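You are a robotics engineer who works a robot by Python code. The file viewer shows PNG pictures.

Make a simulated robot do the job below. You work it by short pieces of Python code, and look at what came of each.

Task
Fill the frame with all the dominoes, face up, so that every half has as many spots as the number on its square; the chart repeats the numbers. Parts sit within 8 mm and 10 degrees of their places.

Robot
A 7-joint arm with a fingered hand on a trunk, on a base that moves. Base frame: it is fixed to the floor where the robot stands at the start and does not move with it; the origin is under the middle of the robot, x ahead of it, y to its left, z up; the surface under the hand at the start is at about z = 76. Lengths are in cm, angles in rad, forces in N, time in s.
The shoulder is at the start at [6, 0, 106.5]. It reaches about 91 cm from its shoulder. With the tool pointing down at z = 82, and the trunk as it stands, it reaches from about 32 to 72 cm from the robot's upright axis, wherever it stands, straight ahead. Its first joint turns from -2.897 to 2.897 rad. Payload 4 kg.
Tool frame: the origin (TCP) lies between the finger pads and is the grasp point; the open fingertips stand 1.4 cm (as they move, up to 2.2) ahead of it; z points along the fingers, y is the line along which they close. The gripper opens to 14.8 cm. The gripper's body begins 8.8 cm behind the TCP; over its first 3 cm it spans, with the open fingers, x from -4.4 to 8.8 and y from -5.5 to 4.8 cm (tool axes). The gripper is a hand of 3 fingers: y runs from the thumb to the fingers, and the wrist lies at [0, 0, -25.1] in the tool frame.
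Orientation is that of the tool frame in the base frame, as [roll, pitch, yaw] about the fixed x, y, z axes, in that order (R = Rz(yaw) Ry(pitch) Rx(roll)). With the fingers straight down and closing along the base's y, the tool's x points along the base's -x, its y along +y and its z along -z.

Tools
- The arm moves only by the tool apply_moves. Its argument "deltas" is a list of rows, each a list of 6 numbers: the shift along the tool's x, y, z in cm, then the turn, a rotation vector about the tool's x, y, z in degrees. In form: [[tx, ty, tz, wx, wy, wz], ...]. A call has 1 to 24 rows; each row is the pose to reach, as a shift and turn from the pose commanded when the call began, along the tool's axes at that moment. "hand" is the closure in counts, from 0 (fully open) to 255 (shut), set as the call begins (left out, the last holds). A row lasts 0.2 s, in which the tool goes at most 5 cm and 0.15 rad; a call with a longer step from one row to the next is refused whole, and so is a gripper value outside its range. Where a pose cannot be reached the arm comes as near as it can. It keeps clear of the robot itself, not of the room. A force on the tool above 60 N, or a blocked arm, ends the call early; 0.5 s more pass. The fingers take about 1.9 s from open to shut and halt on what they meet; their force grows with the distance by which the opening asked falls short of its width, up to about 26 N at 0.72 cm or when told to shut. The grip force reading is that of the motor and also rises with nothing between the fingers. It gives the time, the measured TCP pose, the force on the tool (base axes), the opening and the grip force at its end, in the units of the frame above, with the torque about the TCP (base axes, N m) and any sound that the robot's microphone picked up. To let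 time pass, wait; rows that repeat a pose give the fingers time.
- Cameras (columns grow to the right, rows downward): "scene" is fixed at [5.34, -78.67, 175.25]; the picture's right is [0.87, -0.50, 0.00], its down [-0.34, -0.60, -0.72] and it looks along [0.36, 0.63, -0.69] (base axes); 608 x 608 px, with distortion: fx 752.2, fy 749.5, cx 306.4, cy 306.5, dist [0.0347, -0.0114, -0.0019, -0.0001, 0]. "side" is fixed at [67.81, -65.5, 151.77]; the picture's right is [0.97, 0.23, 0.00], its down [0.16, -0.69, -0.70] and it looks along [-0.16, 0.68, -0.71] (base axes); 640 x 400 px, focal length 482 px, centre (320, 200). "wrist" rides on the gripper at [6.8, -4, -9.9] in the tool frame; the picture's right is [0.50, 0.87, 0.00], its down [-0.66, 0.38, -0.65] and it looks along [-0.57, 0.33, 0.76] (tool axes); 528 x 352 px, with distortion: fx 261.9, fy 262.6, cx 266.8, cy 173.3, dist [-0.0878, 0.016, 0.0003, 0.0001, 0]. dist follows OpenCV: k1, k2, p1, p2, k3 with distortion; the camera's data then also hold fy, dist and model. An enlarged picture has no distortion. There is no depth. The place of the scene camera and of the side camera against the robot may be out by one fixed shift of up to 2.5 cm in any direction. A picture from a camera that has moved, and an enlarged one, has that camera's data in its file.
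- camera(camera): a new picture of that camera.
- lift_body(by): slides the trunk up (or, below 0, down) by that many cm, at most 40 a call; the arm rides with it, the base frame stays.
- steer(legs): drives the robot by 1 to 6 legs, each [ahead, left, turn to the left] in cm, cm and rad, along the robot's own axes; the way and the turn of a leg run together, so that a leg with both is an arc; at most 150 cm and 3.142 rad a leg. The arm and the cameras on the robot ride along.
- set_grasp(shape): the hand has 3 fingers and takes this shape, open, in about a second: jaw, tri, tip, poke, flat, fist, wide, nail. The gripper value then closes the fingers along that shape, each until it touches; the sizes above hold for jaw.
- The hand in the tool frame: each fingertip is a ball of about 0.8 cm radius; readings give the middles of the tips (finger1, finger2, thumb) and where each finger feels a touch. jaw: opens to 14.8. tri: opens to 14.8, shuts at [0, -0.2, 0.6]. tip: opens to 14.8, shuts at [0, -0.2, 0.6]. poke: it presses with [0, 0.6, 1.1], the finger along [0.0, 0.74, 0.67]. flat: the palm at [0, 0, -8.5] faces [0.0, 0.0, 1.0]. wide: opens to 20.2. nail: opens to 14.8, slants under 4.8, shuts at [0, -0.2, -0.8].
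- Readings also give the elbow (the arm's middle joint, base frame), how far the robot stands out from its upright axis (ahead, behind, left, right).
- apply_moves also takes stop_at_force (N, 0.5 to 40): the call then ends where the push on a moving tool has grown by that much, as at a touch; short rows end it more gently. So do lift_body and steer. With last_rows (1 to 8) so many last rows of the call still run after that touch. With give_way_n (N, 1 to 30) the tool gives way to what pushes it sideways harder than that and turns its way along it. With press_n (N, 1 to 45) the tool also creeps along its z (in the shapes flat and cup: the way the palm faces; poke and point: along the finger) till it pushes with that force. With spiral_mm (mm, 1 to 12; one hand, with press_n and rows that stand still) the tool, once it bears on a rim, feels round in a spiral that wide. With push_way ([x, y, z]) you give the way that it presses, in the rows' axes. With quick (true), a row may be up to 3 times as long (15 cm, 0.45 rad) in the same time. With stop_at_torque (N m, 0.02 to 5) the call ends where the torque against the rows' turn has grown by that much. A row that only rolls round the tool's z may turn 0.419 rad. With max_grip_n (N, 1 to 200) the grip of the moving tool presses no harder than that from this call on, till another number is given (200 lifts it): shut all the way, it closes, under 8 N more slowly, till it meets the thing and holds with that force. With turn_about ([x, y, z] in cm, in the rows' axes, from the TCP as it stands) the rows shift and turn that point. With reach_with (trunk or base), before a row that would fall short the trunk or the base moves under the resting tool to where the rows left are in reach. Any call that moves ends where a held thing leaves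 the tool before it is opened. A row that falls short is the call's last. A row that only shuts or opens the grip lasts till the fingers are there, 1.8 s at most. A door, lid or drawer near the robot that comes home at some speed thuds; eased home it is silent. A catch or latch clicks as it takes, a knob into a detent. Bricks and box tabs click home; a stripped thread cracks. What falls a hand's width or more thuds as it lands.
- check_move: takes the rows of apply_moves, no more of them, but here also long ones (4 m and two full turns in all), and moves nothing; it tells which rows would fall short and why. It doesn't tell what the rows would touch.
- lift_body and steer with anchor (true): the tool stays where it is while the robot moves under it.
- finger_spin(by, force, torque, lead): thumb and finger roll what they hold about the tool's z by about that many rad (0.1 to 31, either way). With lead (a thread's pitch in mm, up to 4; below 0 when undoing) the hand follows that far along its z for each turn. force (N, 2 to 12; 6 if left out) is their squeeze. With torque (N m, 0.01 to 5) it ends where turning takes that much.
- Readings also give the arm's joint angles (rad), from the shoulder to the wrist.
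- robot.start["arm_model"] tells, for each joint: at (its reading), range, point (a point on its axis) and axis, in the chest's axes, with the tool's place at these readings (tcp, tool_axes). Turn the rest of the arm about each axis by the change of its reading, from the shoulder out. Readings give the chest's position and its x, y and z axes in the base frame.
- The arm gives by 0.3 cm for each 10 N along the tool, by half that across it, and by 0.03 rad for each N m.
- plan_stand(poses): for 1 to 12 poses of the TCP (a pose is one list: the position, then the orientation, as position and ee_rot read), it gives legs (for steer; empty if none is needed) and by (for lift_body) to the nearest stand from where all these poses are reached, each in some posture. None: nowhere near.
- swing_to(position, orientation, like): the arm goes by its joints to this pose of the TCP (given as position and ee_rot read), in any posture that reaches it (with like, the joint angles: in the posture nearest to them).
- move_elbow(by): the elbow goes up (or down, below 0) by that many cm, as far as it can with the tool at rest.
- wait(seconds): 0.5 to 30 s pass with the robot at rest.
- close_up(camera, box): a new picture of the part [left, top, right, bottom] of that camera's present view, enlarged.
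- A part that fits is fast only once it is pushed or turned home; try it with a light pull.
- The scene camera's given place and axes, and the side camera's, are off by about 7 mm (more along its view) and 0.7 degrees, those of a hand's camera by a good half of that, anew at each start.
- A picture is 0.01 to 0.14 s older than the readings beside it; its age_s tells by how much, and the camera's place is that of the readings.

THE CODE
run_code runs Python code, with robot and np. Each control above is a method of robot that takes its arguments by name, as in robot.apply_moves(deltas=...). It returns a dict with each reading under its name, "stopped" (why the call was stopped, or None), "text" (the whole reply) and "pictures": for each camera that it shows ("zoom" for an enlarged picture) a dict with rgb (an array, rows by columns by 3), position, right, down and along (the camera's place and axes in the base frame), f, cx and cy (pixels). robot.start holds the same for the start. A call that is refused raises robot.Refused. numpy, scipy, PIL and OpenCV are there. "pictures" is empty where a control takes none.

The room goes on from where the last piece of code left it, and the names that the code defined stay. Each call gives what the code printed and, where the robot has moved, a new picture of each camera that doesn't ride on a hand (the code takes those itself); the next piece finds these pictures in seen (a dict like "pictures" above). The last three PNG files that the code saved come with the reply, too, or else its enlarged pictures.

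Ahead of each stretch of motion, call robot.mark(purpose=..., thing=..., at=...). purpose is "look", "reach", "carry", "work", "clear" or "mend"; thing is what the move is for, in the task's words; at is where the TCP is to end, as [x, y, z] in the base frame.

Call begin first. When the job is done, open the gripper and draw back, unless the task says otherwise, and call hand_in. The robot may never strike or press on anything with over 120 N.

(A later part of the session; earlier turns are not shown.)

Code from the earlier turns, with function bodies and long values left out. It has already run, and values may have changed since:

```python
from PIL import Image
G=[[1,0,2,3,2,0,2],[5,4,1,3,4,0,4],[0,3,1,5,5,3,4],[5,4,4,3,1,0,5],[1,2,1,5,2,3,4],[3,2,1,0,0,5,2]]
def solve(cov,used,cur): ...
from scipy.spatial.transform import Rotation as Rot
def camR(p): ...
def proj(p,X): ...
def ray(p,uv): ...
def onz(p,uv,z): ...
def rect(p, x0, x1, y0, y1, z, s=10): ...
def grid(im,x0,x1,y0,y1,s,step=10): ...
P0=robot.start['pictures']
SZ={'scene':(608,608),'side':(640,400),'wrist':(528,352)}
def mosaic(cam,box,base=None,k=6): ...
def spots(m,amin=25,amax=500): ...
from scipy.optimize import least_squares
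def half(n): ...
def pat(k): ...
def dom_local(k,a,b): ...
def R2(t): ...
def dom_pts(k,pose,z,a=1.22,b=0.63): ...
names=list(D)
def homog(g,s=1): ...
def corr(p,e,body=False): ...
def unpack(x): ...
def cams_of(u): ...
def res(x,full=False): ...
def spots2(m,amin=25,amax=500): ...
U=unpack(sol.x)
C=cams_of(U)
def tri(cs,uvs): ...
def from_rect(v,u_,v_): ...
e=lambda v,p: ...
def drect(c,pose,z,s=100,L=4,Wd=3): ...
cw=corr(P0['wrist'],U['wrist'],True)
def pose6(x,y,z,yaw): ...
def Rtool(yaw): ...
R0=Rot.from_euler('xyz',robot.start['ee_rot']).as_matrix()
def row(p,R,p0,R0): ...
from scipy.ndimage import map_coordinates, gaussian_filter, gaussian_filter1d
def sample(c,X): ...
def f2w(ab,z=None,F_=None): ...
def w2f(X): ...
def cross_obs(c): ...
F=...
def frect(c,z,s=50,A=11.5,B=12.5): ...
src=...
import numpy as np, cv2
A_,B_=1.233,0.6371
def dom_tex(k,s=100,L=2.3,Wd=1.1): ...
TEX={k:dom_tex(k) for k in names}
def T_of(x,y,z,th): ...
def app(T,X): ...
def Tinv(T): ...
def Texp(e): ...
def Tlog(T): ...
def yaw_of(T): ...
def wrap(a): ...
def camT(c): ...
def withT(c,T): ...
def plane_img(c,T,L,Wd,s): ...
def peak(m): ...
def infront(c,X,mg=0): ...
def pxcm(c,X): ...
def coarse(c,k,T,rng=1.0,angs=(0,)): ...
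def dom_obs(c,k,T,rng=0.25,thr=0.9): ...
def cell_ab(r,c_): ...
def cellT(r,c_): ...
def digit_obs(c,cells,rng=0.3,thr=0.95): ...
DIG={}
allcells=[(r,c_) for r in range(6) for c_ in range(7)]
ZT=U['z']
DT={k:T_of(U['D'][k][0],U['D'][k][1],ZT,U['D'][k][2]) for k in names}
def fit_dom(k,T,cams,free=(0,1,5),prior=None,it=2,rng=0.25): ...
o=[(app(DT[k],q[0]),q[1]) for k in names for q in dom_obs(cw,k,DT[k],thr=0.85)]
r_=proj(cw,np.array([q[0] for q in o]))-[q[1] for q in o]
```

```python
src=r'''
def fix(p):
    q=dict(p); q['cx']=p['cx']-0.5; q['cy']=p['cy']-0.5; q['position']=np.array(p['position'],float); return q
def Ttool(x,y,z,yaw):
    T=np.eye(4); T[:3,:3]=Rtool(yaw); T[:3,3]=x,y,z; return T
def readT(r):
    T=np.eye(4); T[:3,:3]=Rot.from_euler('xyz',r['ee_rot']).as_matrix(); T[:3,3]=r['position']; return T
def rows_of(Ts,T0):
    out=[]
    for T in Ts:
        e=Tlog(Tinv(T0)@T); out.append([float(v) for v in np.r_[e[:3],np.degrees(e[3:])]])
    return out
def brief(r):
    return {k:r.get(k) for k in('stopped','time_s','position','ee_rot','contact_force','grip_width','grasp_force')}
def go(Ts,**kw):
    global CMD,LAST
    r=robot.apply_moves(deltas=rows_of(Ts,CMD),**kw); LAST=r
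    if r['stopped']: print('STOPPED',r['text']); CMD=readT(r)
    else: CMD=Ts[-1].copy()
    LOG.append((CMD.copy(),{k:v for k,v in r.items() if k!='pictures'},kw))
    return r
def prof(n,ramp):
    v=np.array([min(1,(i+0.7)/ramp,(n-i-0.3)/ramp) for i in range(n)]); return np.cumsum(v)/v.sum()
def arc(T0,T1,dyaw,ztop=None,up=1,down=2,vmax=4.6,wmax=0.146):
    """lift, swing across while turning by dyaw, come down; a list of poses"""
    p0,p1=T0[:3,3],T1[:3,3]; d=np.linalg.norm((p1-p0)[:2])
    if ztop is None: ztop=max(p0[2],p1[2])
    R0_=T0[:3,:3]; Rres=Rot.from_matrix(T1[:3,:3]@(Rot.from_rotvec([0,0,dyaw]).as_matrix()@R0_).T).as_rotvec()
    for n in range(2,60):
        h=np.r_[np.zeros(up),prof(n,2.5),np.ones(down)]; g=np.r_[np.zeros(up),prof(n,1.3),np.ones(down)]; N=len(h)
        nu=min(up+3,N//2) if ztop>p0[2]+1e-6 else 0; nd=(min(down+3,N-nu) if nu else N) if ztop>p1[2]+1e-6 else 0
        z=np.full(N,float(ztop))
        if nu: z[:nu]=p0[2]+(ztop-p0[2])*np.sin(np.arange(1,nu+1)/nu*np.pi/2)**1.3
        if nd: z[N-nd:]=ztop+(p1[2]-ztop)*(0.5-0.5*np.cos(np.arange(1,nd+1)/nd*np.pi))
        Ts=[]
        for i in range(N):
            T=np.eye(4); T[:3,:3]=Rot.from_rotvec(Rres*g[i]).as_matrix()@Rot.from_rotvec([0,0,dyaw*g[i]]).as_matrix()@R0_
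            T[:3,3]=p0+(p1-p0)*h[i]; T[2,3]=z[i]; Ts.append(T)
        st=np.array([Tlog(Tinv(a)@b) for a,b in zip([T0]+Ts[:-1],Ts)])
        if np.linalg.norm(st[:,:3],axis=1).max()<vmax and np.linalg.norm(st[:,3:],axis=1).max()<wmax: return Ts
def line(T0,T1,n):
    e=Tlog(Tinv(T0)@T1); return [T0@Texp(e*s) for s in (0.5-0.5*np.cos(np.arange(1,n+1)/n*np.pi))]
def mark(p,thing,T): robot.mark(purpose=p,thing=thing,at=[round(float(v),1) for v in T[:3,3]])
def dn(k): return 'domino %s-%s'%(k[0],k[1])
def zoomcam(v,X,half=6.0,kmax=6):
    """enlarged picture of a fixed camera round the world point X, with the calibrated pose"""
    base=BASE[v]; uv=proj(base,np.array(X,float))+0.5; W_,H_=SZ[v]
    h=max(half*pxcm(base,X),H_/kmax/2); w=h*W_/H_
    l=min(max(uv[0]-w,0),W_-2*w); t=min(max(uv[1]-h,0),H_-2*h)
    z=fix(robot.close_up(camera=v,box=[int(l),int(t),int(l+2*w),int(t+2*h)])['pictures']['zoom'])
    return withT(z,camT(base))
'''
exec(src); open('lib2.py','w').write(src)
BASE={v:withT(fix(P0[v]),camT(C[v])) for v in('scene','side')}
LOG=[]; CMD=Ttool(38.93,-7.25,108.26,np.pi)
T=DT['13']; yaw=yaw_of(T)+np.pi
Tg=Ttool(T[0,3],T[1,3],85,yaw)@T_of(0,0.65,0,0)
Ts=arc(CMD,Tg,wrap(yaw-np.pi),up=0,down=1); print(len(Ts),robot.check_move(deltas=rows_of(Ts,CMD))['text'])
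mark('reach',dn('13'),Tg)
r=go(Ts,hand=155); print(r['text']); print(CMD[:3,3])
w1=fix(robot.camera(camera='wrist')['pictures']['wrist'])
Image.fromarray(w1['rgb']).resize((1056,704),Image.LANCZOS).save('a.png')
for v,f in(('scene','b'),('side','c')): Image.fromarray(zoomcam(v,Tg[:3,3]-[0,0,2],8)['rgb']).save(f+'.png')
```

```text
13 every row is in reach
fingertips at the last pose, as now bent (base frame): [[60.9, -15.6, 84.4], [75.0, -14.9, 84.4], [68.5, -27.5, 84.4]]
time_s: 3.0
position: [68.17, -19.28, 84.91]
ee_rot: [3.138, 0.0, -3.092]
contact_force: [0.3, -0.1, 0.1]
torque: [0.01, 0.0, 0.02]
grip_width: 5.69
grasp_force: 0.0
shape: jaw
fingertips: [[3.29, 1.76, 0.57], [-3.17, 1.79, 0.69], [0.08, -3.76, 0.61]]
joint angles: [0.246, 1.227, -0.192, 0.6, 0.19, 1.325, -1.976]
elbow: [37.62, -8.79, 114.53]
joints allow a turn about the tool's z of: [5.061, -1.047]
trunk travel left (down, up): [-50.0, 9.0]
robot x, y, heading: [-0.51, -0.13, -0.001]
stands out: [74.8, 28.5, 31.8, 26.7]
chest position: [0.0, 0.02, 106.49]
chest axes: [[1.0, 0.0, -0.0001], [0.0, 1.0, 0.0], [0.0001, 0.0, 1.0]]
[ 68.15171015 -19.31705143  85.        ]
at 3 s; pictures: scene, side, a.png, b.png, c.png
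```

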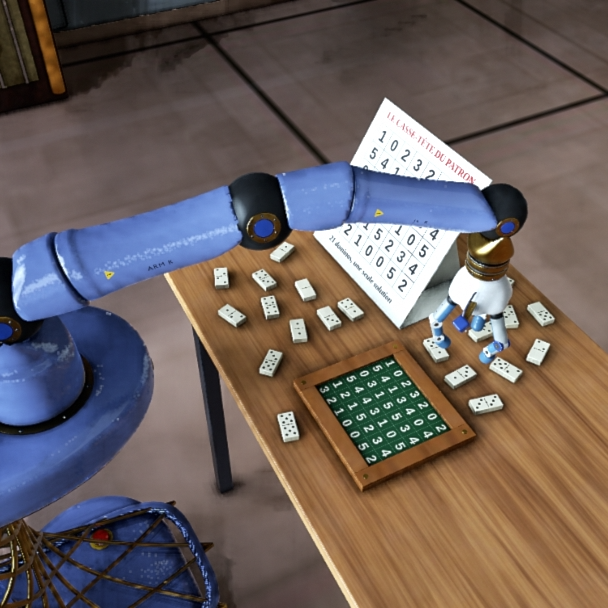

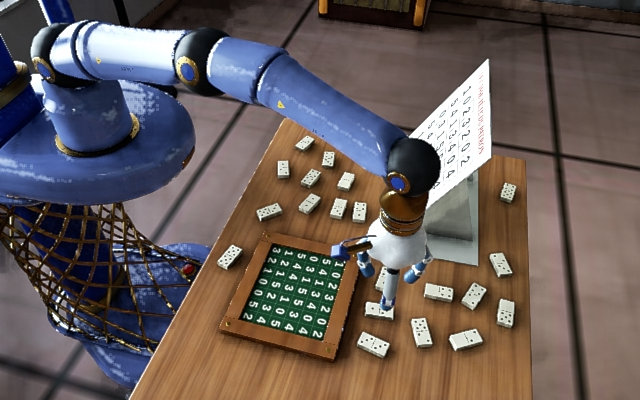

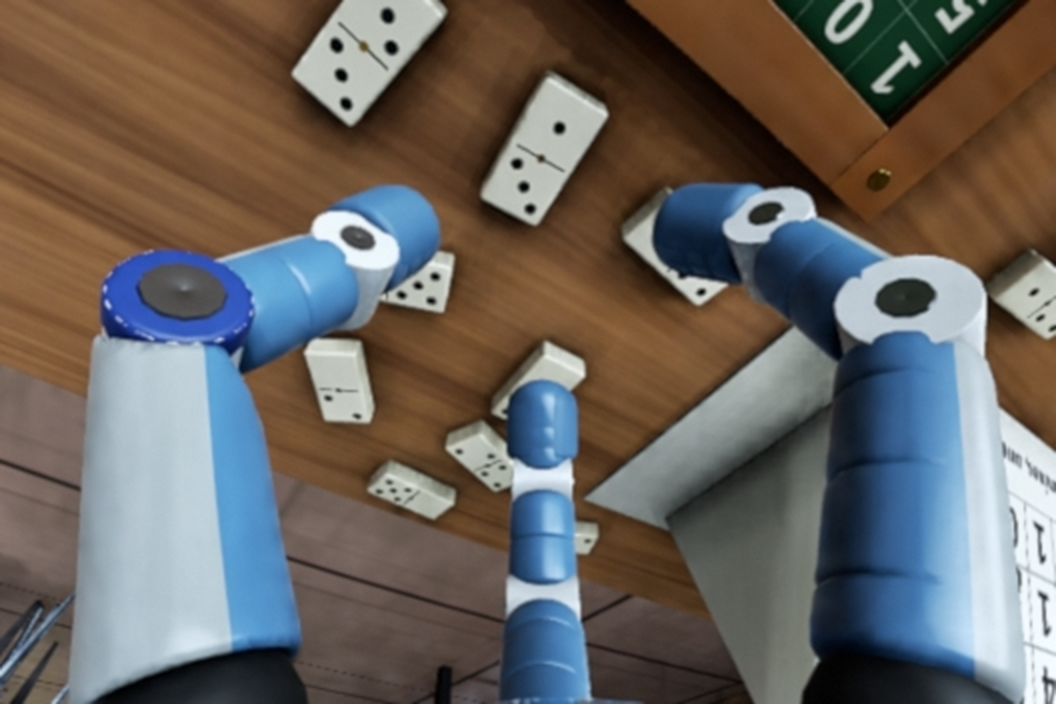

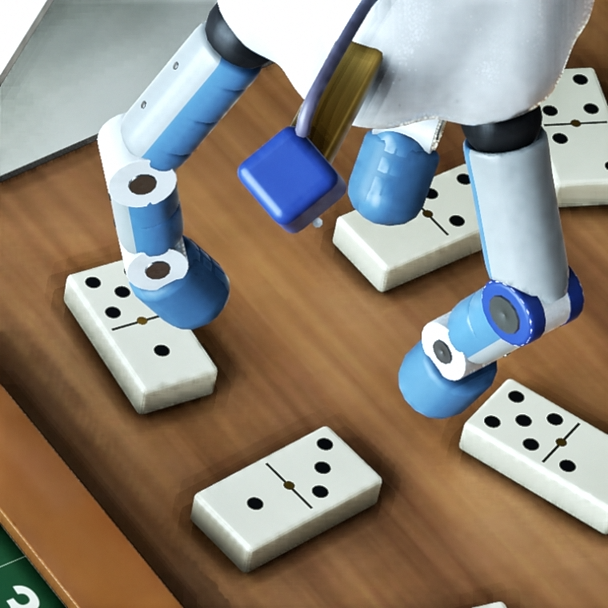

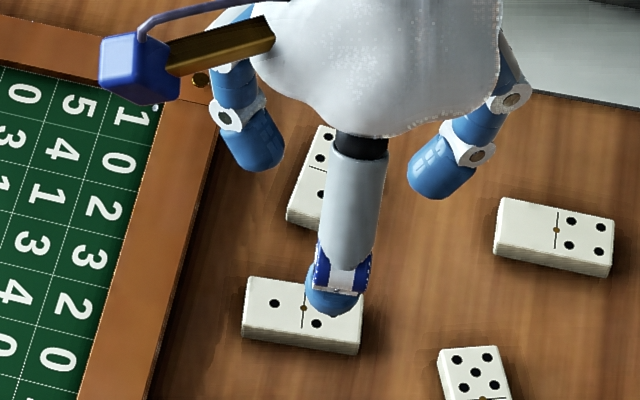

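```python
src=r'''
def static_obs(c,doms,cells,rng=0.25):
    o=[]
    for k in doms:
        o+=[(app(DT[k],q[0]),q[1],q[2]) for q in dom_obs(c,k,DT[k],rng)]
    return o+digit_obs(c,cells,rng)
def pnp(c,o,sig=(1.0,0.03)):
    T0=camT(c); X=np.array([q[0] for q in o]); uv=np.array([q[1] for q in o]); sg=np.array([q[2] for q in o])[:,None]
    r=lambda e: np.r_[((proj(withT(c,T0@Texp(e)),X)-uv)/sg).ravel(),e[:3]/sig[0],e[3:]/sig[1]]
    s=least_squares(r,np.zeros(6),loss='cauchy',f_scale=1.5)
    cov=np.linalg.inv(s.jac.T@s.jac)
    return withT(c,T0@Texp(s.x)),float(np.median(abs(s.fun[:-6]))),cov
def locate(c,doms,cells,first=0.0):
    if first:
        o=[]
        for k in doms:
            if infront(c,DT[k][:3,3],10) and pxcm(c,DT[k][:3,3])>7:
                T,sc_=coarse(c,k,DT[k],first)
                if T is not None and sc_>0.6: o+=[(app(DT[k],q[0]),q[1],q[2]) for q in dom_obs(c,k,T)]
        o+=digit_obs(c,cells,min(first,0.8),0.9)
        if len(o)>=4: c,_,_=pnp(c,o)
    for rng in(0.28,0.14):
        o=static_obs(c,doms,cells,rng)
        if len(o)<4: return c,0,None,None
        c,e,cov=pnp(c,o)
    return c,len(o),e,cov
'''
exec(src); open('lib3.py','w').write(src)
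c1,n,e_,cov=locate(corr(w1,U['wrist'],True),names,allcells,1.2)
print(n,e_,np.sqrt(np.diag(cov)).round(4)); print('given',w1['position'],'W',c1['position'].round(3),np.degrees(Tlog(Tinv(camT(w1))@camT(c1))[3:]).round(3))
w0=fix(P0['wrist']); c0=withT(w0,camT(C['w0']))
print('given',w0['position'],'W',c0['position'].round(3),np.degrees(Tlog(Tinv(camT(w0))@camT(c0))[3:]).round(3))
print('cam in read tool',Tlog(Tinv(readT(robot.start))@camT(w0)).round(4),Tlog(Tinv(readT(r))@camT(w1)).round(4))
print('cam in cmd tool',Tlog(Tinv(Ttool(38.93,-7.25,108.26,np.pi))@camT(w0)).round(4),Tlog(Tinv(CMD)@camT(w1)).round(4))
print('scale',np.linalg.norm(w1['position']-w0['position'])/np.linalg.norm(c1['position']-c0['position']))
for i in range(3):
    q=robot.camera(camera='wrist'); print(q['pictures']['wrist']['position'],{k:v for k,v in q.items() if k not in('pictures','text')})
Image.fromarray(cv2.resize(robot.close_up(camera='wrist',box=[140,70,420,257])['pictures']['zoom']['rgb'],None,fx=2,fy=2,interpolation=cv2.INTER_CUBIC)).save('a.png')
Image.fromarray(cv2.resize(zoomcam('scene',CMD[:3,3],3)['rgb'],None,fx=2,fy=2,interpolation=cv2.INTER_CUBIC)).save('b.png')
Image.fromarray(cv2.resize(zoomcam('side',CMD[:3,3],3)['rgb'],None,fx=2,fy=2,interpolation=cv2.INTER_CUBIC)).save('c.png')
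```

```text
40 0.4182249729273906 [0.0094 0.011  0.0048 0.0004 0.0004 0.0003]
given [ 61.64 -23.73  94.92] W [ 62.465 -23.91   94.366] [ 0.127 -0.196 -0.276]
given [ 32.2  -11.25 118.26] W [ 32.208 -11.218 118.292] [ 0.067 -0.121 -0.361]
cam in read tool [  6.5723  -3.972  -10.0142  -0.6448  -0.3713   1.004 ] [  6.7426  -4.0848 -10.0247  -0.6449  -0.3732   1.0031]
cam in cmd tool [  6.73    -4.     -10.      -0.6448  -0.3723   1.003 ] [ 6.7116 -4.1025 -9.92   -0.6485 -0.3705  1.0015]
scale 0.974883965430156
[ 61.64 -23.73  94.92] {'stopped': None, 'taken': ''}
[ 61.64 -23.73  94.92] {'stopped': None, 'taken': ''}
[ 61.64 -23.73  94.92] {'stopped': None, 'taken': ''}
at 3 s; pictures: a.png, b.png, c.png
```

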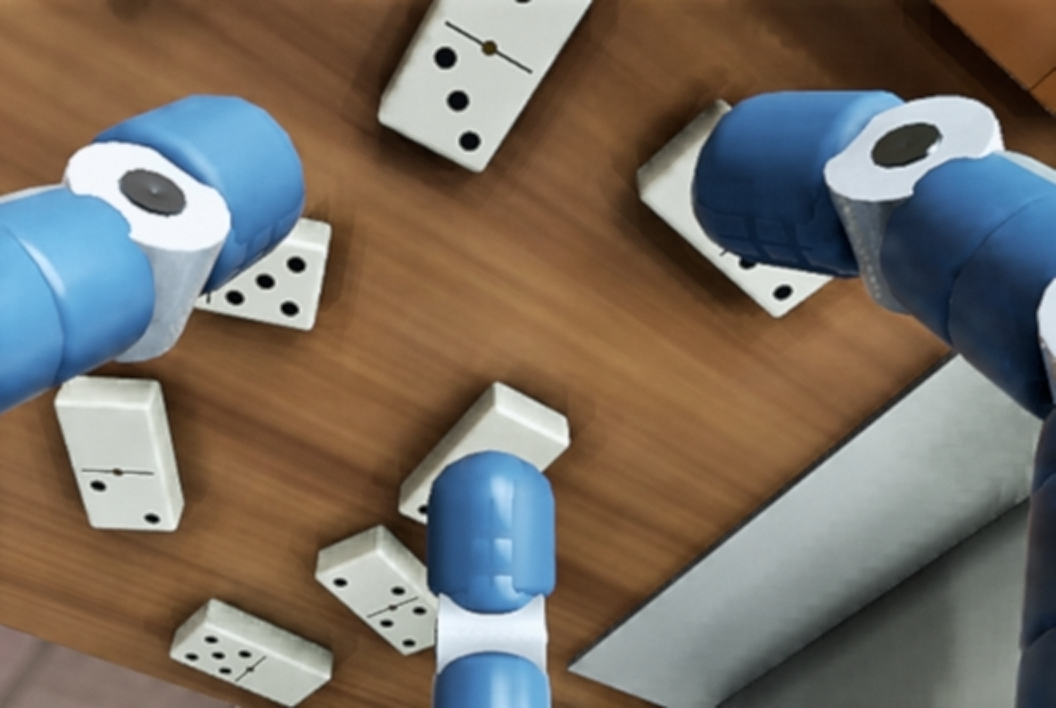

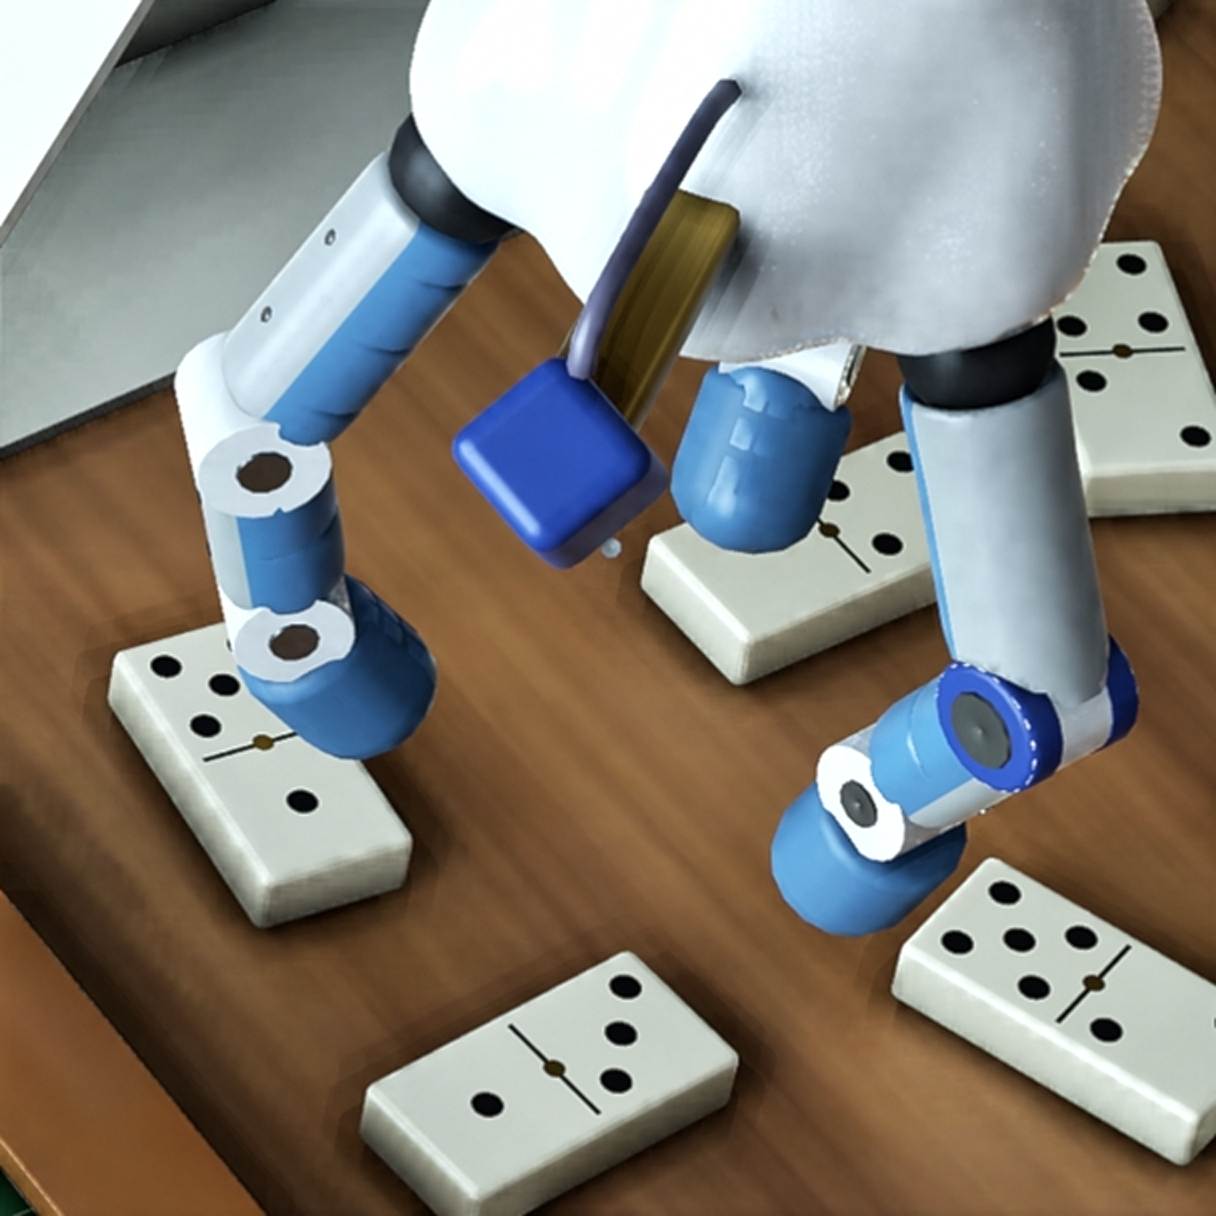

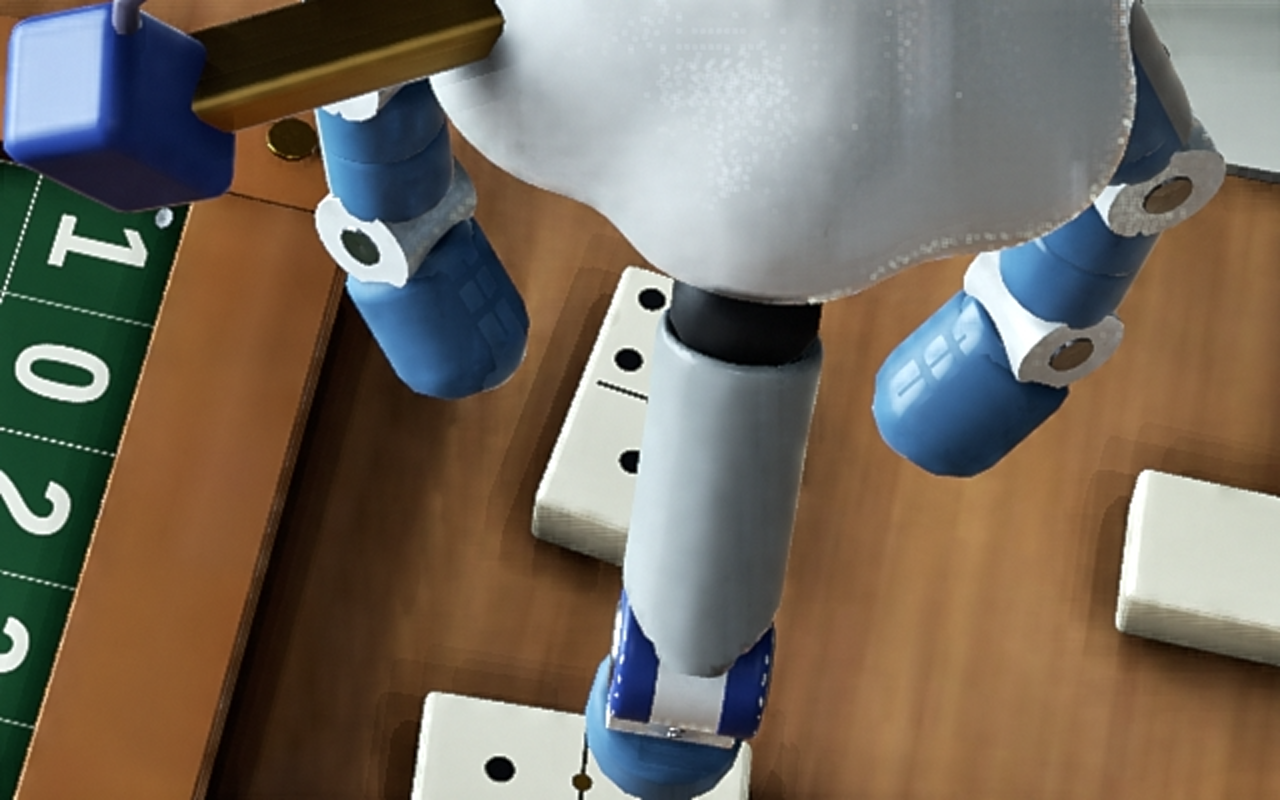

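```python
s_=1.2/1.233; o_=c0['position'].copy()
def SW(X): return o_+s_*(np.asarray(X)-o_)
def ST(T): T=T.copy(); T[:3,3]=SW(T[:3,3]); return T
DT={k:ST(T) for k,T in DT.items()}; ZT=DT['13'][2,3]
for v in BASE: BASE[v]=withT(BASE[v],ST(camT(BASE[v])))
for v in C: C[v]=withT(C[v],ST(camT(C[v])))
c1=withT(c1,ST(camT(c1)))
X=SW([F[0],F[1],F[3]]); F=np.array([X[0],X[1],F[2],X[2],F[4]*s_]); ZRIM=SW([0,0,76.79])[2]
A_,B_=1.2,0.6371*s_; DL,DW,DH=4.8,2.4,1.07
def dom_tex(k,s=100,L=2.3,Wd=1.1):
    vv,uu=np.mgrid[0:int(round(2*Wd*s))+1,0:int(round(2*L*s))+1]; u=uu/s-L; v=Wd-vv/s
    t=np.ones(u.shape,np.float32)
    for i,(a,b) in enumerate(dom_local(k,A_,B_)):
        r=0.146 if i==0 else 0.212
        t=np.minimum(t,np.clip((np.hypot(u-a,v-b)-r)*s+0.5,0,1))
    t=np.minimum(t,np.maximum(np.clip((abs(u)-0.032)*s+0.5,0,1),np.clip((abs(v)-0.945)*s+0.5,0,1)))
    return t.astype(np.float32)
TEX={k:dom_tex(k) for k in names}
for d in range(6):
    ims=[plane_img(C[v],cellT(r_,c_),0.9,0.74,50).astype(np.float32)[...,0] for v in('scene','side') for r_ in range(0,5) for c_ in range(0,6) if G[r_][c_]==d]
    DIG[d]=np.mean([(i-i.mean())/i.std() for i in ims],0).astype(np.float32)
print(F,ZT,ZRIM,c1['position'],w1['position'])
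# domino height and width from silhouettes
res_=[]
for v in C:
    for k in names:
        T=DT[k]; c=C[v]
        if not infront(c,T[:3,3],80) or (v=='scene' and k in('00','01','45')) or (v=='w0' and k in('33','23','45','55','25')): continue
        d=T[:3,:3].T@(c['position']-T[:3,3])
        im=plane_img(c,T,3.6,2.6,100).astype(np.float32)
        sat=(im[...,0]-im[...,2])/(im.sum(2)+10)
        for ax in(0,1):
            sl=d[ax]/d[2]; sg_=np.sign(sl); oth=d[1-ax]/d[2]
            if ax==1: pr=im[...,2][:,260:460].mean(1)[::-1]; t=np.arange(len(pr))/100-2.6
            else: pr=im[...,2][230:290].mean(0); t=np.arange(len(pr))/100-3.6
            g=np.gradient(gaussian_filter1d(pr,1.5)); h=(2.4,1.2)[ax]
            far=(abs(t+sg_*h)<0.25); ef=abs(t[far][(g[far]*sg_).argmax()])
            e0=h+abs(sl)*1.0; near=(abs(t-sg_*e0)<0.18); en=abs(t[near][(-g[near]*sg_).argmax()])
            res_.append((ax,abs(sl),ef,en,v=='w0'))
res_=np.array(res_)
plt_=[]
import matplotlib; matplotlib.use('Agg'); import matplotlib.pyplot as plt
fig,axs=plt.subplots(2,2,figsize=(11,8))
for ax in(0,1):
    q=res_[res_[:,0]==ax]; axs[ax,0].scatter(q[:,1],q[:,2],c=q[:,4]); axs[ax,1].scatter(q[:,1],q[:,3]-q[:,1],c=q[:,4]); axs[ax,0].grid(); axs[ax,1].grid()
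fig.savefig('a.png')
zs=zoomcam('scene',CMD[:3,3],3); 
```

```text
[ 5.19661557e+01 -1.91945489e+01 -4.22231840e-02  7.74068756e+01
  2.48101189e+00] 77.30983363719622 77.90075965947142 [ 61.65514325 -23.57013929  95.00654389] [ 61.64 -23.73  94.92]
Traceback (most recent call last):
  File "code16", line 43, in <module>
    import matplotlib; matplotlib.use('Agg'); import matplotlib.pyplot as plt
    ^^^^^^^^^^^^^^^^^
ModuleNotFoundError: No module named 'matplotlib'
at 3 s; pictures: none, as the robot has not moved
```

```python
for ax in(0,1):
    q=res_[res_[:,0]==ax]; q=q[np.argsort(q[:,1])]
    for a,b in((0,0.1),(0.1,0.25),(0.25,0.5),(0.5,0.7),(0.7,1.2)):
        m=(q[:,1]>=a)&(q[:,1]<b)
        if m.any(): print(ax,m.sum(),'slope %.2f far %.3f near %.3f'%(np.median(q[m,1]),np.median(q[m,2]),np.median(q[m,1])+np.median(q[m,3]-q[m,1])))
zd=zoomcam('side',CMD[:3,3],3)
w1z=withT(fix(robot.close_up(camera='wrist',box=[40,30,500,337])['pictures']['zoom']),camT(c1))
for nm,z in(('a',zs),('b',zd),('c',c1)):
    im=cv2.resize(z['rgb'],None,fx=2,fy=2,interpolation=cv2.INTER_CUBIC); Image.fromarray(im).save(nm+'.png')
```

```text
0 3 slope 0.08 far 2.390 near 2.430
0 2 slope 0.13 far 2.390 near 2.495
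0 11 slope 0.39 far 2.360 near 2.729
0 8 slope 0.61 far 2.340 near 2.959
0 31 slope 0.93 far 2.310 near 3.286
1 7 slope 0.03 far 1.210 near 1.219
1 11 slope 0.14 far 1.180 near 1.321
1 11 slope 0.42 far 1.160 near 1.596
1 15 slope 0.58 far 1.140 near 1.755
1 10 slope 0.86 far 1.120 near 2.045
Traceback (most recent call last):
  File "code17", line 9, in <module>
    for nm,z in(('a',zs),('b',zd),('c',c1)):
                     ^^
NameError: name 'zs' is not defined
at 3 s; pictures: 116_zoom.png, 117_zoom.png
```

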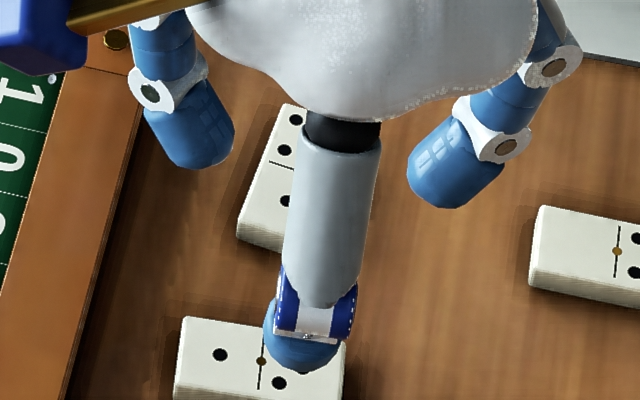

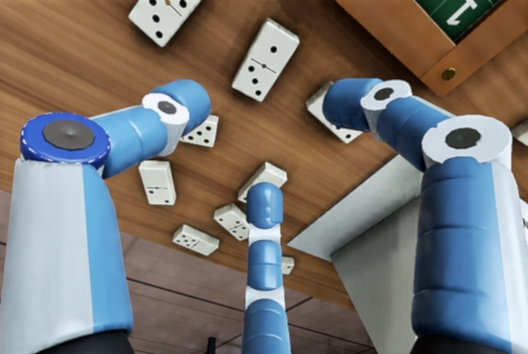

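```python
DH=1.06
zs=zoomcam('scene',CMD[:3,3]+[0,0,1],3); zd=zoomcam('side',CMD[:3,3]+[0,0,1],3)
for nm,z in(('a',zs),('b',zd),('c',c1)):
    im=cv2.resize(z['rgb'],None,fx=2,fy=2,interpolation=cv2.INTER_CUBIC); im=im.copy()
    for ft in LAST['fingertips']:
        X=app(CMD,ft); uv=proj(z,X)*2+0.5; cv2.circle(im,tuple(int(v) for v in uv),int(0.8*2*pxcm(z,X)),(255,0,0),1)
    Image.fromarray(im).save(nm+'.png')
```

```text
at 3 s; pictures: a.png, b.png, c.png
```

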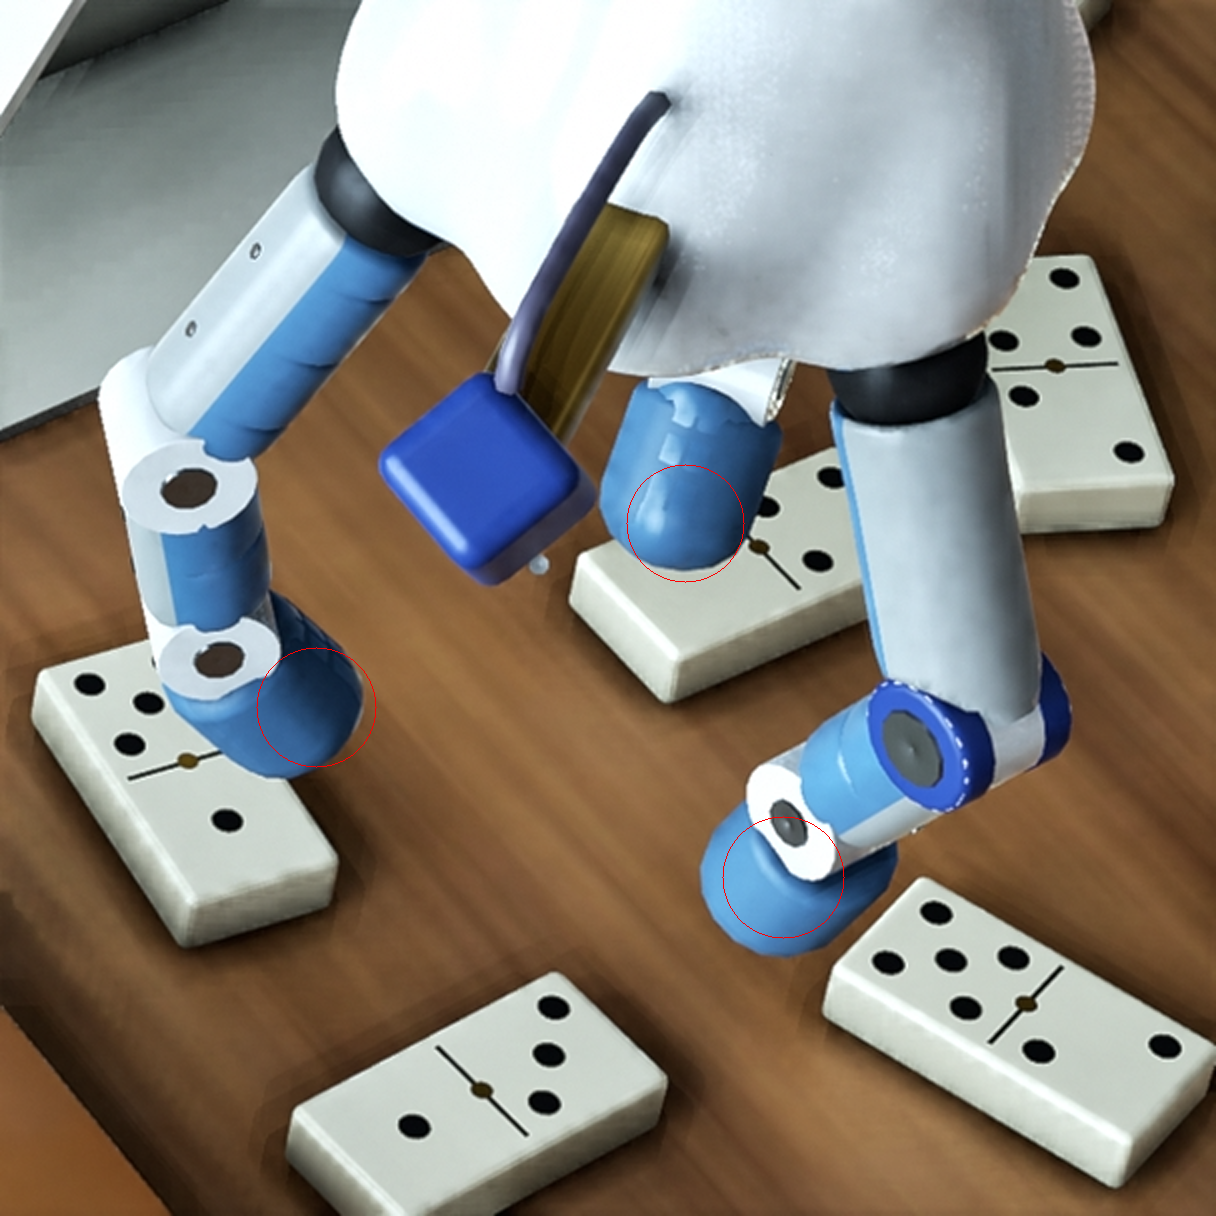

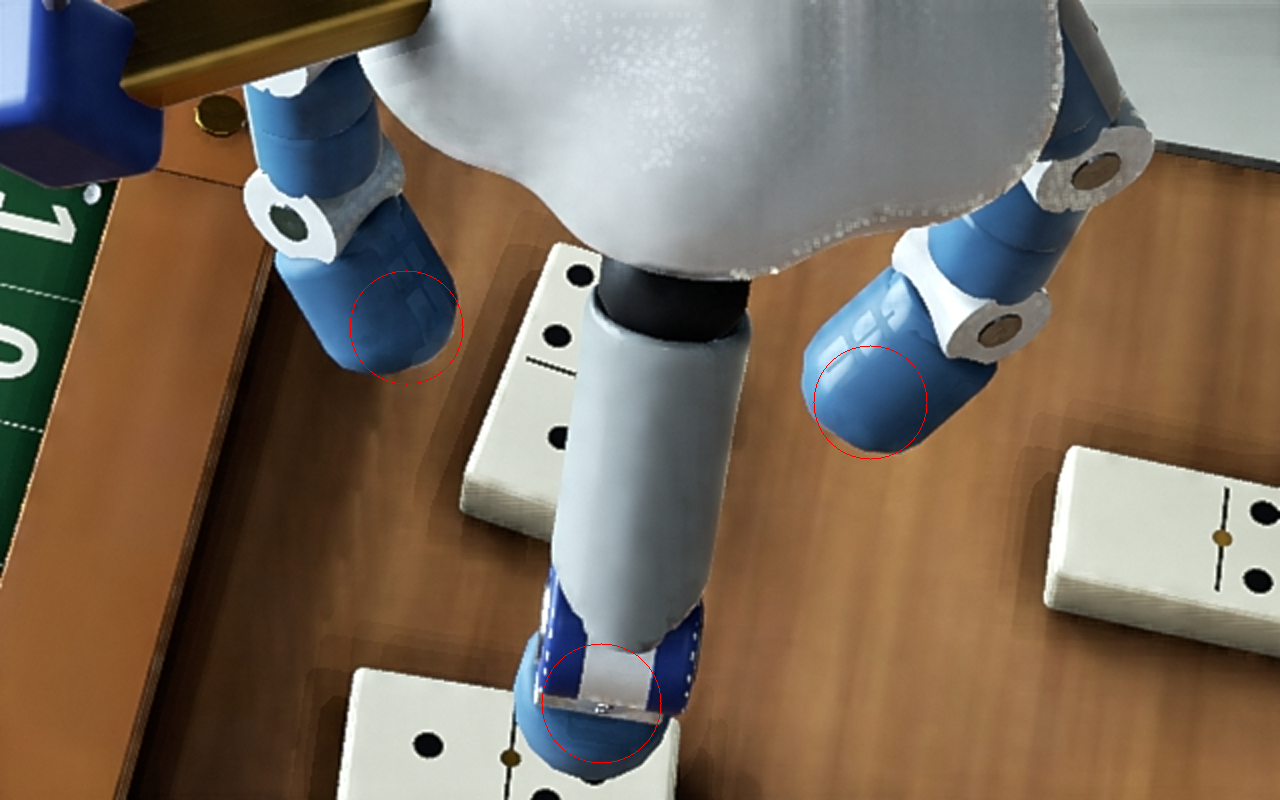

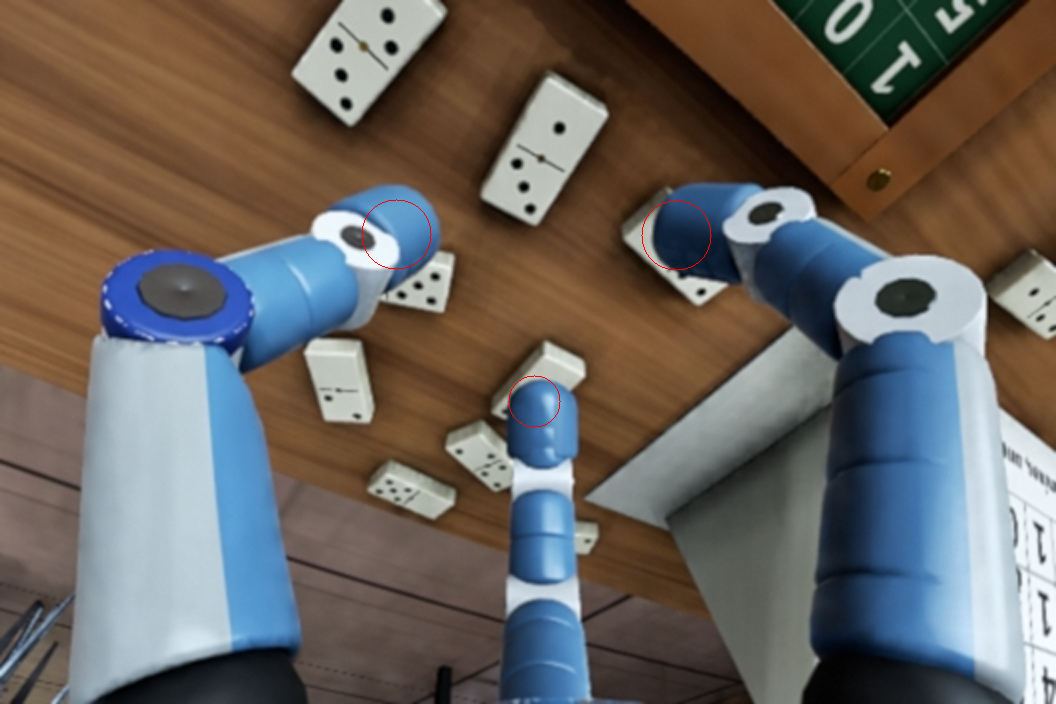

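```python
h2=lambda p:(np.array(p,float)-0.5)/2
def tl(cs_,ps): 
    X,e=tri(cs_,[h2(p) for p in ps]); return app(Tinv(CMD),X).round(3),e
print('lens dot',tl([zs,zd],[(539,565),(91,193)]),'cam',app(Tinv(CMD),c1['position']).round(3))
print('f1 distal',tl([zs,zd,c1],[(219,660),(288,223),(765,213)]))
print('th distal',tl([zs,c1],[(789,823),(357,237)]))
print('f1 mid',tl([zs,c1],[(189,488),(905,297)]))
print('th mid',tl([zs,c1],[(913,749),(182,290)]))
# symmetric model for the distal caps: rho, w, z, axis shift, yaw
ob=[(zs,30,-1,(219,660)),(zd,30,-1,(288,223)),(c1,30,-1,(765,213)),(zs,-90,1,(789,823)),(c1,-90,1,(357,237)),(zd,150,1,(1000,330))]
def rr(x):
    o=[]
    for c,az,sd,p in ob:
        a=np.radians(az); X=np.array([x[0]*np.cos(a)-sd*x[1]*np.sin(a)+x[3],x[0]*np.sin(a)+sd*x[1]*np.cos(a)+x[4],x[2]])
        o.append((proj(c,app(CMD,X))-h2(p))/pxcm(c,app(CMD,X)))
    return np.concatenate(o)
s=least_squares(rr,[5,1,-1,0,0]); print(s.x.round(3),s.fun.round(3))
```

```text
lens dot (array([  7.227,  -4.851, -10.206]), [np.float64(0.2), np.float64(0.2)]) cam [  6.689  -3.944 -10.007]
f1 distal (array([ 5.088,  1.909, -1.225]), [np.float64(0.2), np.float64(0.4), np.float64(0.2)])
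th distal (array([ 1.059, -4.406, -1.62 ]), [np.float64(0.2), np.float64(0.1)])
f1 mid (array([ 5.826,  2.243, -4.544]), [np.float64(0.1), np.float64(0.1)])
th mid (array([ 1.153, -6.046, -4.576]), [np.float64(0.1), np.float64(0.1)])
[ 4.901  1.133 -1.522  0.188  0.352] [ 0.163 -0.178  0.101 -0.107 -0.028  0.155 -0.121  0.263 -0.03  -0.305
  0.016 -0.104]
at 3 s; pictures: none, as the robot has not moved
```

```python
for nm,p,z,f1 in(('distal',(1000,330),-1.225,(5.088,1.909)),('mid',(1096,172),-4.544,(5.826,2.243))):
    X=app(Tinv(CMD),onz(zd,h2(p),CMD[2,3]-z)); print(nm,X.round(3),'ox',(X[0]+f1[0])/2,'lat1',0.5*f1[0]-0.866*f1[1],'lat2',-0.5*X[0]-0.866*X[1],'rad',0.866*f1[0]+0.5*f1[1],-0.866*X[0]+0.5*X[1])
print(LAST['text'])
```

```text
distal [-4.65   1.913 -1.225] ox 0.219099615623914 lat1 0.890806 lat2 0.6680060889360957 rad 5.360708000000001 4.98336389497725
mid [-5.381  2.218 -4.544] ox 0.22231374147497318 lat1 0.9705619999999999 lat2 0.769686476603231 rad 6.166816 5.769390875701718
time_s: 3.0
position: [68.17, -19.28, 84.91]
ee_rot: [3.138, 0.0, -3.092]
contact_force: [0.3, -0.1, 0.1]
torque: [0.01, 0.0, 0.02]
grip_width: 5.69
grasp_force: 0.0
shape: jaw
fingertips: [[3.29, 1.76, 0.57], [-3.17, 1.79, 0.69], [0.08, -3.76, 0.61]]
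joint angles: [0.246, 1.227, -0.192, 0.6, 0.19, 1.325, -1.976]
elbow: [37.62, -8.79, 114.53]
joints allow a turn about the tool's z of: [5.061, -1.047]
trunk travel left (down, up): [-50.0, 9.0]
robot x, y, heading: [-0.51, -0.13, -0.001]
stands out: [74.8, 28.5, 31.8, 26.7]
chest position: [0.0, 0.02, 106.49]
chest axes: [[1.0, 0.0, -0.0001], [0.0, 1.0, 0.0], [0.0001, 0.0, 1.0]]
at 3 s; pictures: none, as the robot has not moved
```

```python
XC=np.eye(4); XC[:3,:3]=Rot.from_rotvec([-0.6448,-0.3723,1.003]).as_matrix()@Rot.from_rotvec(np.radians([0.1,-0.16,-0.32])).as_matrix(); XC[:3,3]=6.47,-4.01,-10.0
CAL=[(Ttool(38.93,-7.25,108.26,np.pi),camT(C['w0']),camT(w0),readT(robot.start)),(CMD.copy(),camT(c1),camT(w1),readT(LAST))]
TW=camT(c1)@Tinv(XC); print((Tlog(Tinv(CMD)@TW)*[1,1,1,57.3,57.3,57.3]).round(3))
GY=0.667
def grasp_pose(k,flip,z):
    T=DT[k]; return Ttool(T[0,3],T[1,3],z,yaw_of(T)+np.pi*flip)@T_of(0,GY,0,0)
Tg=grasp_pose('13',1,78.3); Tg[:3,3]+=CMD[:3,3]-TW[:3,3]
Ts=line(CMD,Tg,4)
mark('reach',dn('13'),Tg@T_of(0,0,0.4,0))
r=go(Ts); print(brief(r))
def wrist(zoom=None):
    p=robot.camera(camera='wrist')['pictures']['wrist'] if zoom is None else robot.close_up(camera='wrist',box=zoom)['pictures']['zoom']
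    return fix(p)
OFF=TW[:3,3]-CAL[-1][0][:3,3]
def guessW():
    T=CMD.copy(); T[:3,3]+=OFF; return T
w=wrist(); c,n,e_,cov=locate(withT(w,guessW()@XC),names,allcells,0.6)
TW=camT(c)@Tinv(XC); print(n,e_,np.sqrt(np.diag(cov)).round(4),TW[:3,3],(Tlog(Tinv(CMD)@TW)*[1,1,1,57.3,57.3,57.3]).round(3))
CAL.append((CMD.copy(),camT(c),camT(w),readT(LAST)))
print('domino in tool',app(Tinv(TW),DT['13'][:3,3]))
Image.fromarray(w['rgb']).resize((1056,704),Image.LANCZOS).save('a.png')
```

```text
[ 0.221  0.106 -0.021 -0.178 -0.017 -0.072]
{'stopped': None, 'time_s': 4.3, 'position': [67.53, -19.21, 78.27], 'ee_rot': [3.138, 0.002, -3.092], 'contact_force': [-0.4, 0.2, 0.5], 'grip_width': 5.69, 'grasp_force': 0.1}
50 0.34240396561227016 [0.0068 0.0047 0.0026 0.0003 0.0004 0.0002] [ 67.23965147 -19.17816216  78.31660724] [ 0.175 -0.009 -0.038 -0.181 -0.079 -0.088]
domino in tool [ 0.04847437 -0.55558496  1.00495467]
at 4 s; pictures: scene, side, a.png
```

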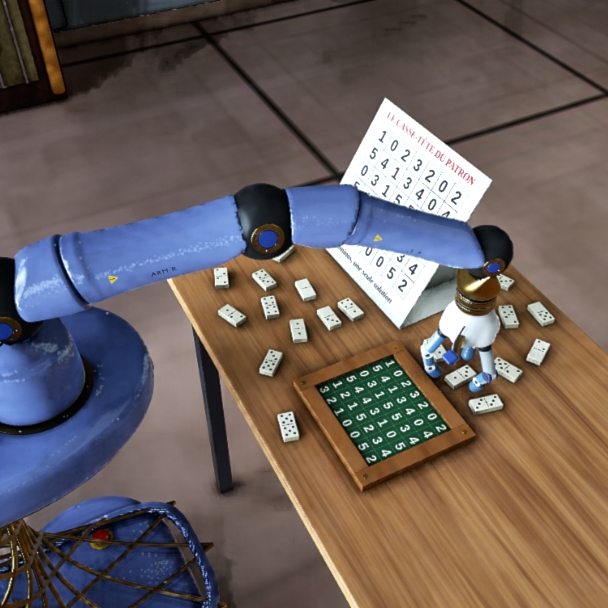

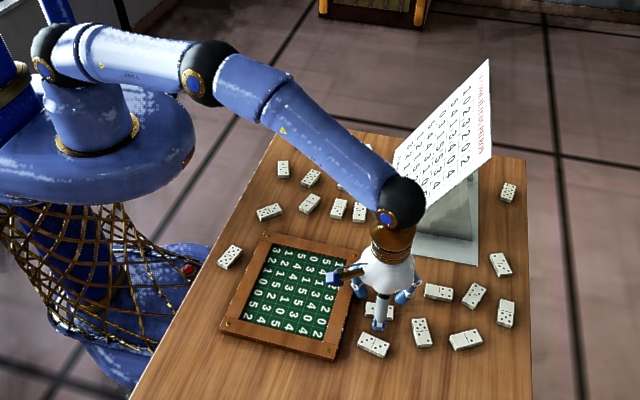

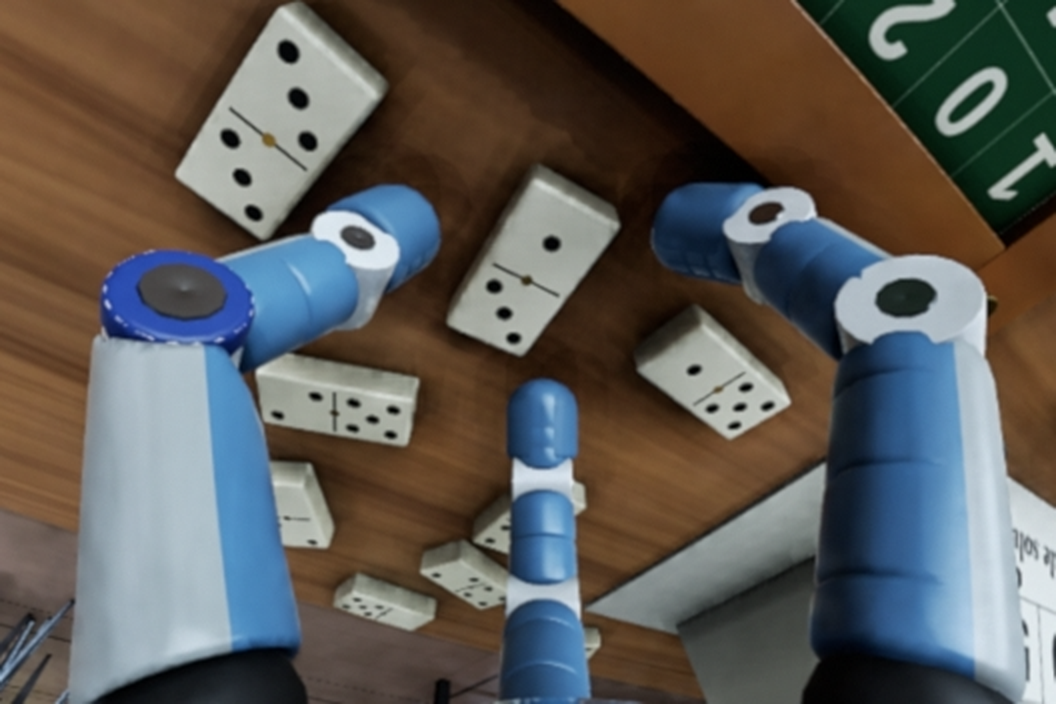

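```python
def see(doms=None,cells=None,first=0.6,log=True,zoom=None):
    global TW,OFF
    w=wrist(zoom); c,n,e,cov=locate(withT(w,guessW()@XC),names if doms is None else doms,allcells if cells is None else cells,first)
    TW=camT(c)@Tinv(XC)
    sd=None
    if cov is not None:
        J=np.hstack([np.eye(3),-np.cross(np.eye(3),Tinv(XC)[:3,3])*-1*-1]); J=np.hstack([np.eye(3),np.cross(np.eye(3),Tinv(XC)[:3,3]).T]); sd=np.sqrt(np.diag(J@cov@J.T)).round(3)
        if log: CAL.append((CMD.copy(),camT(c),camT(w),readT(LAST)))
    print('see n',n,'res',e and round(e,2),'sd',sd,'TW',TW[:3,3].round(3),'off',(TW[:3,3]-CMD[:3,3]).round(3),'rot',np.degrees(Rot.from_matrix(TW[:3,:3]@CMD[:3,:3].T).as_rotvec()).round(2))
    return c
Ts=[CMD@T_of(0.05*min(1,i/2),0.11*min(1,i/2),z,0) for i,z in enumerate([0.2,0.35,0.45,0.55,0.65,0.75,0.85,0.95,1.05],1)]
mark('reach',dn('13'),Ts[4])
cmd0=CMD.copy()
r=go(Ts,stop_at_force=2); print(r['text'])
c=see(log=False); print('domino in tool',app(Tinv(TW),DT['13'][:3,3]))
Image.fromarray(c['rgb']).resize((1056,704),Image.LANCZOS).save('a.png')
```

```text
STOPPED time_s: 6.3
position: [67.38, -19.02, 77.37]
ee_rot: [3.138, 0.002, -3.092]
contact_force: [1.3, 0.5, 0.4]
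torque: [0.02, 0.01, 0.0]
grip_width: 5.76
grasp_force: 0.1
shape: jaw
fingertips: [[3.21, 1.94, 0.6], [-3.23, 1.93, 0.59], [0.08, -3.76, 0.61]]
touch: [[3.26, 1.53, 1.57], -, -]
joint angles: [0.243, 1.283, -0.175, 0.721, 0.187, 1.148, -1.986]
elbow: [38.29, -8.5, 112.51]
joints allow a turn about the tool's z of: [5.236, -1.222]
trunk travel left (down, up): [-50.0, 9.0]
robot x, y, heading: [-0.51, -0.13, -0.001]
stands out: [74.0, 28.5, 31.8, 26.5]
chest position: [0.0, 0.02, 106.49]
chest axes: [[1.0, 0.0, -0.0001], [0.0, 1.0, 0.0], [0.0001, 0.0, 1.0]]
stopped in row 7: the force on the tool changed by as much as was asked; the commanded pose now lies on the row's line, as far along as the tool got
time_s: 6.3
position: [67.38, -19.02, 77.37]
ee_rot: [3.138, 0.002, -3.092]
contact_force: [1.3, 0.5, 0.4]
torque: [0.02, 0.01, 0.0]
grip_width: 5.76
grasp_force: 0.1
shape: jaw
fingertips: [[3.21, 1.94, 0.6], [-3.23, 1.93, 0.59], [0.08, -3.76, 0.61]]
touch: [[3.26, 1.53, 1.57], -, -]
joint angles: [0.243, 1.283, -0.175, 0.721, 0.187, 1.148, -1.986]
elbow: [38.29, -8.5, 112.51]
joints allow a turn about the tool's z of: [5.236, -1.222]
trunk travel left (down, up): [-50.0, 9.0]
robot x, y, heading: [-0.51, -0.13, -0.001]
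stands out: [74.0, 28.5, 31.8, 26.5]
chest position: [0.0, 0.02, 106.49]
chest axes: [[1.0, 0.0, -0.0001], [0.0, 1.0, 0.0], [0.0001, 0.0, 1.0]]
stopped in row 7: the force on the tool changed by as much as was asked; the commanded pose now lies on the row's line, as far along as the tool got
see n 48 res 0.38 sd [0.002 0.001 0.003] TW [ 67.1   -18.968  77.583] off [-0.28   0.052  0.213] rot [ 0.    0.02 -0.07]
domino in tool [-0.08178055 -0.76973445  0.27017466]
at 6 s; pictures: scene, side, a.png
```

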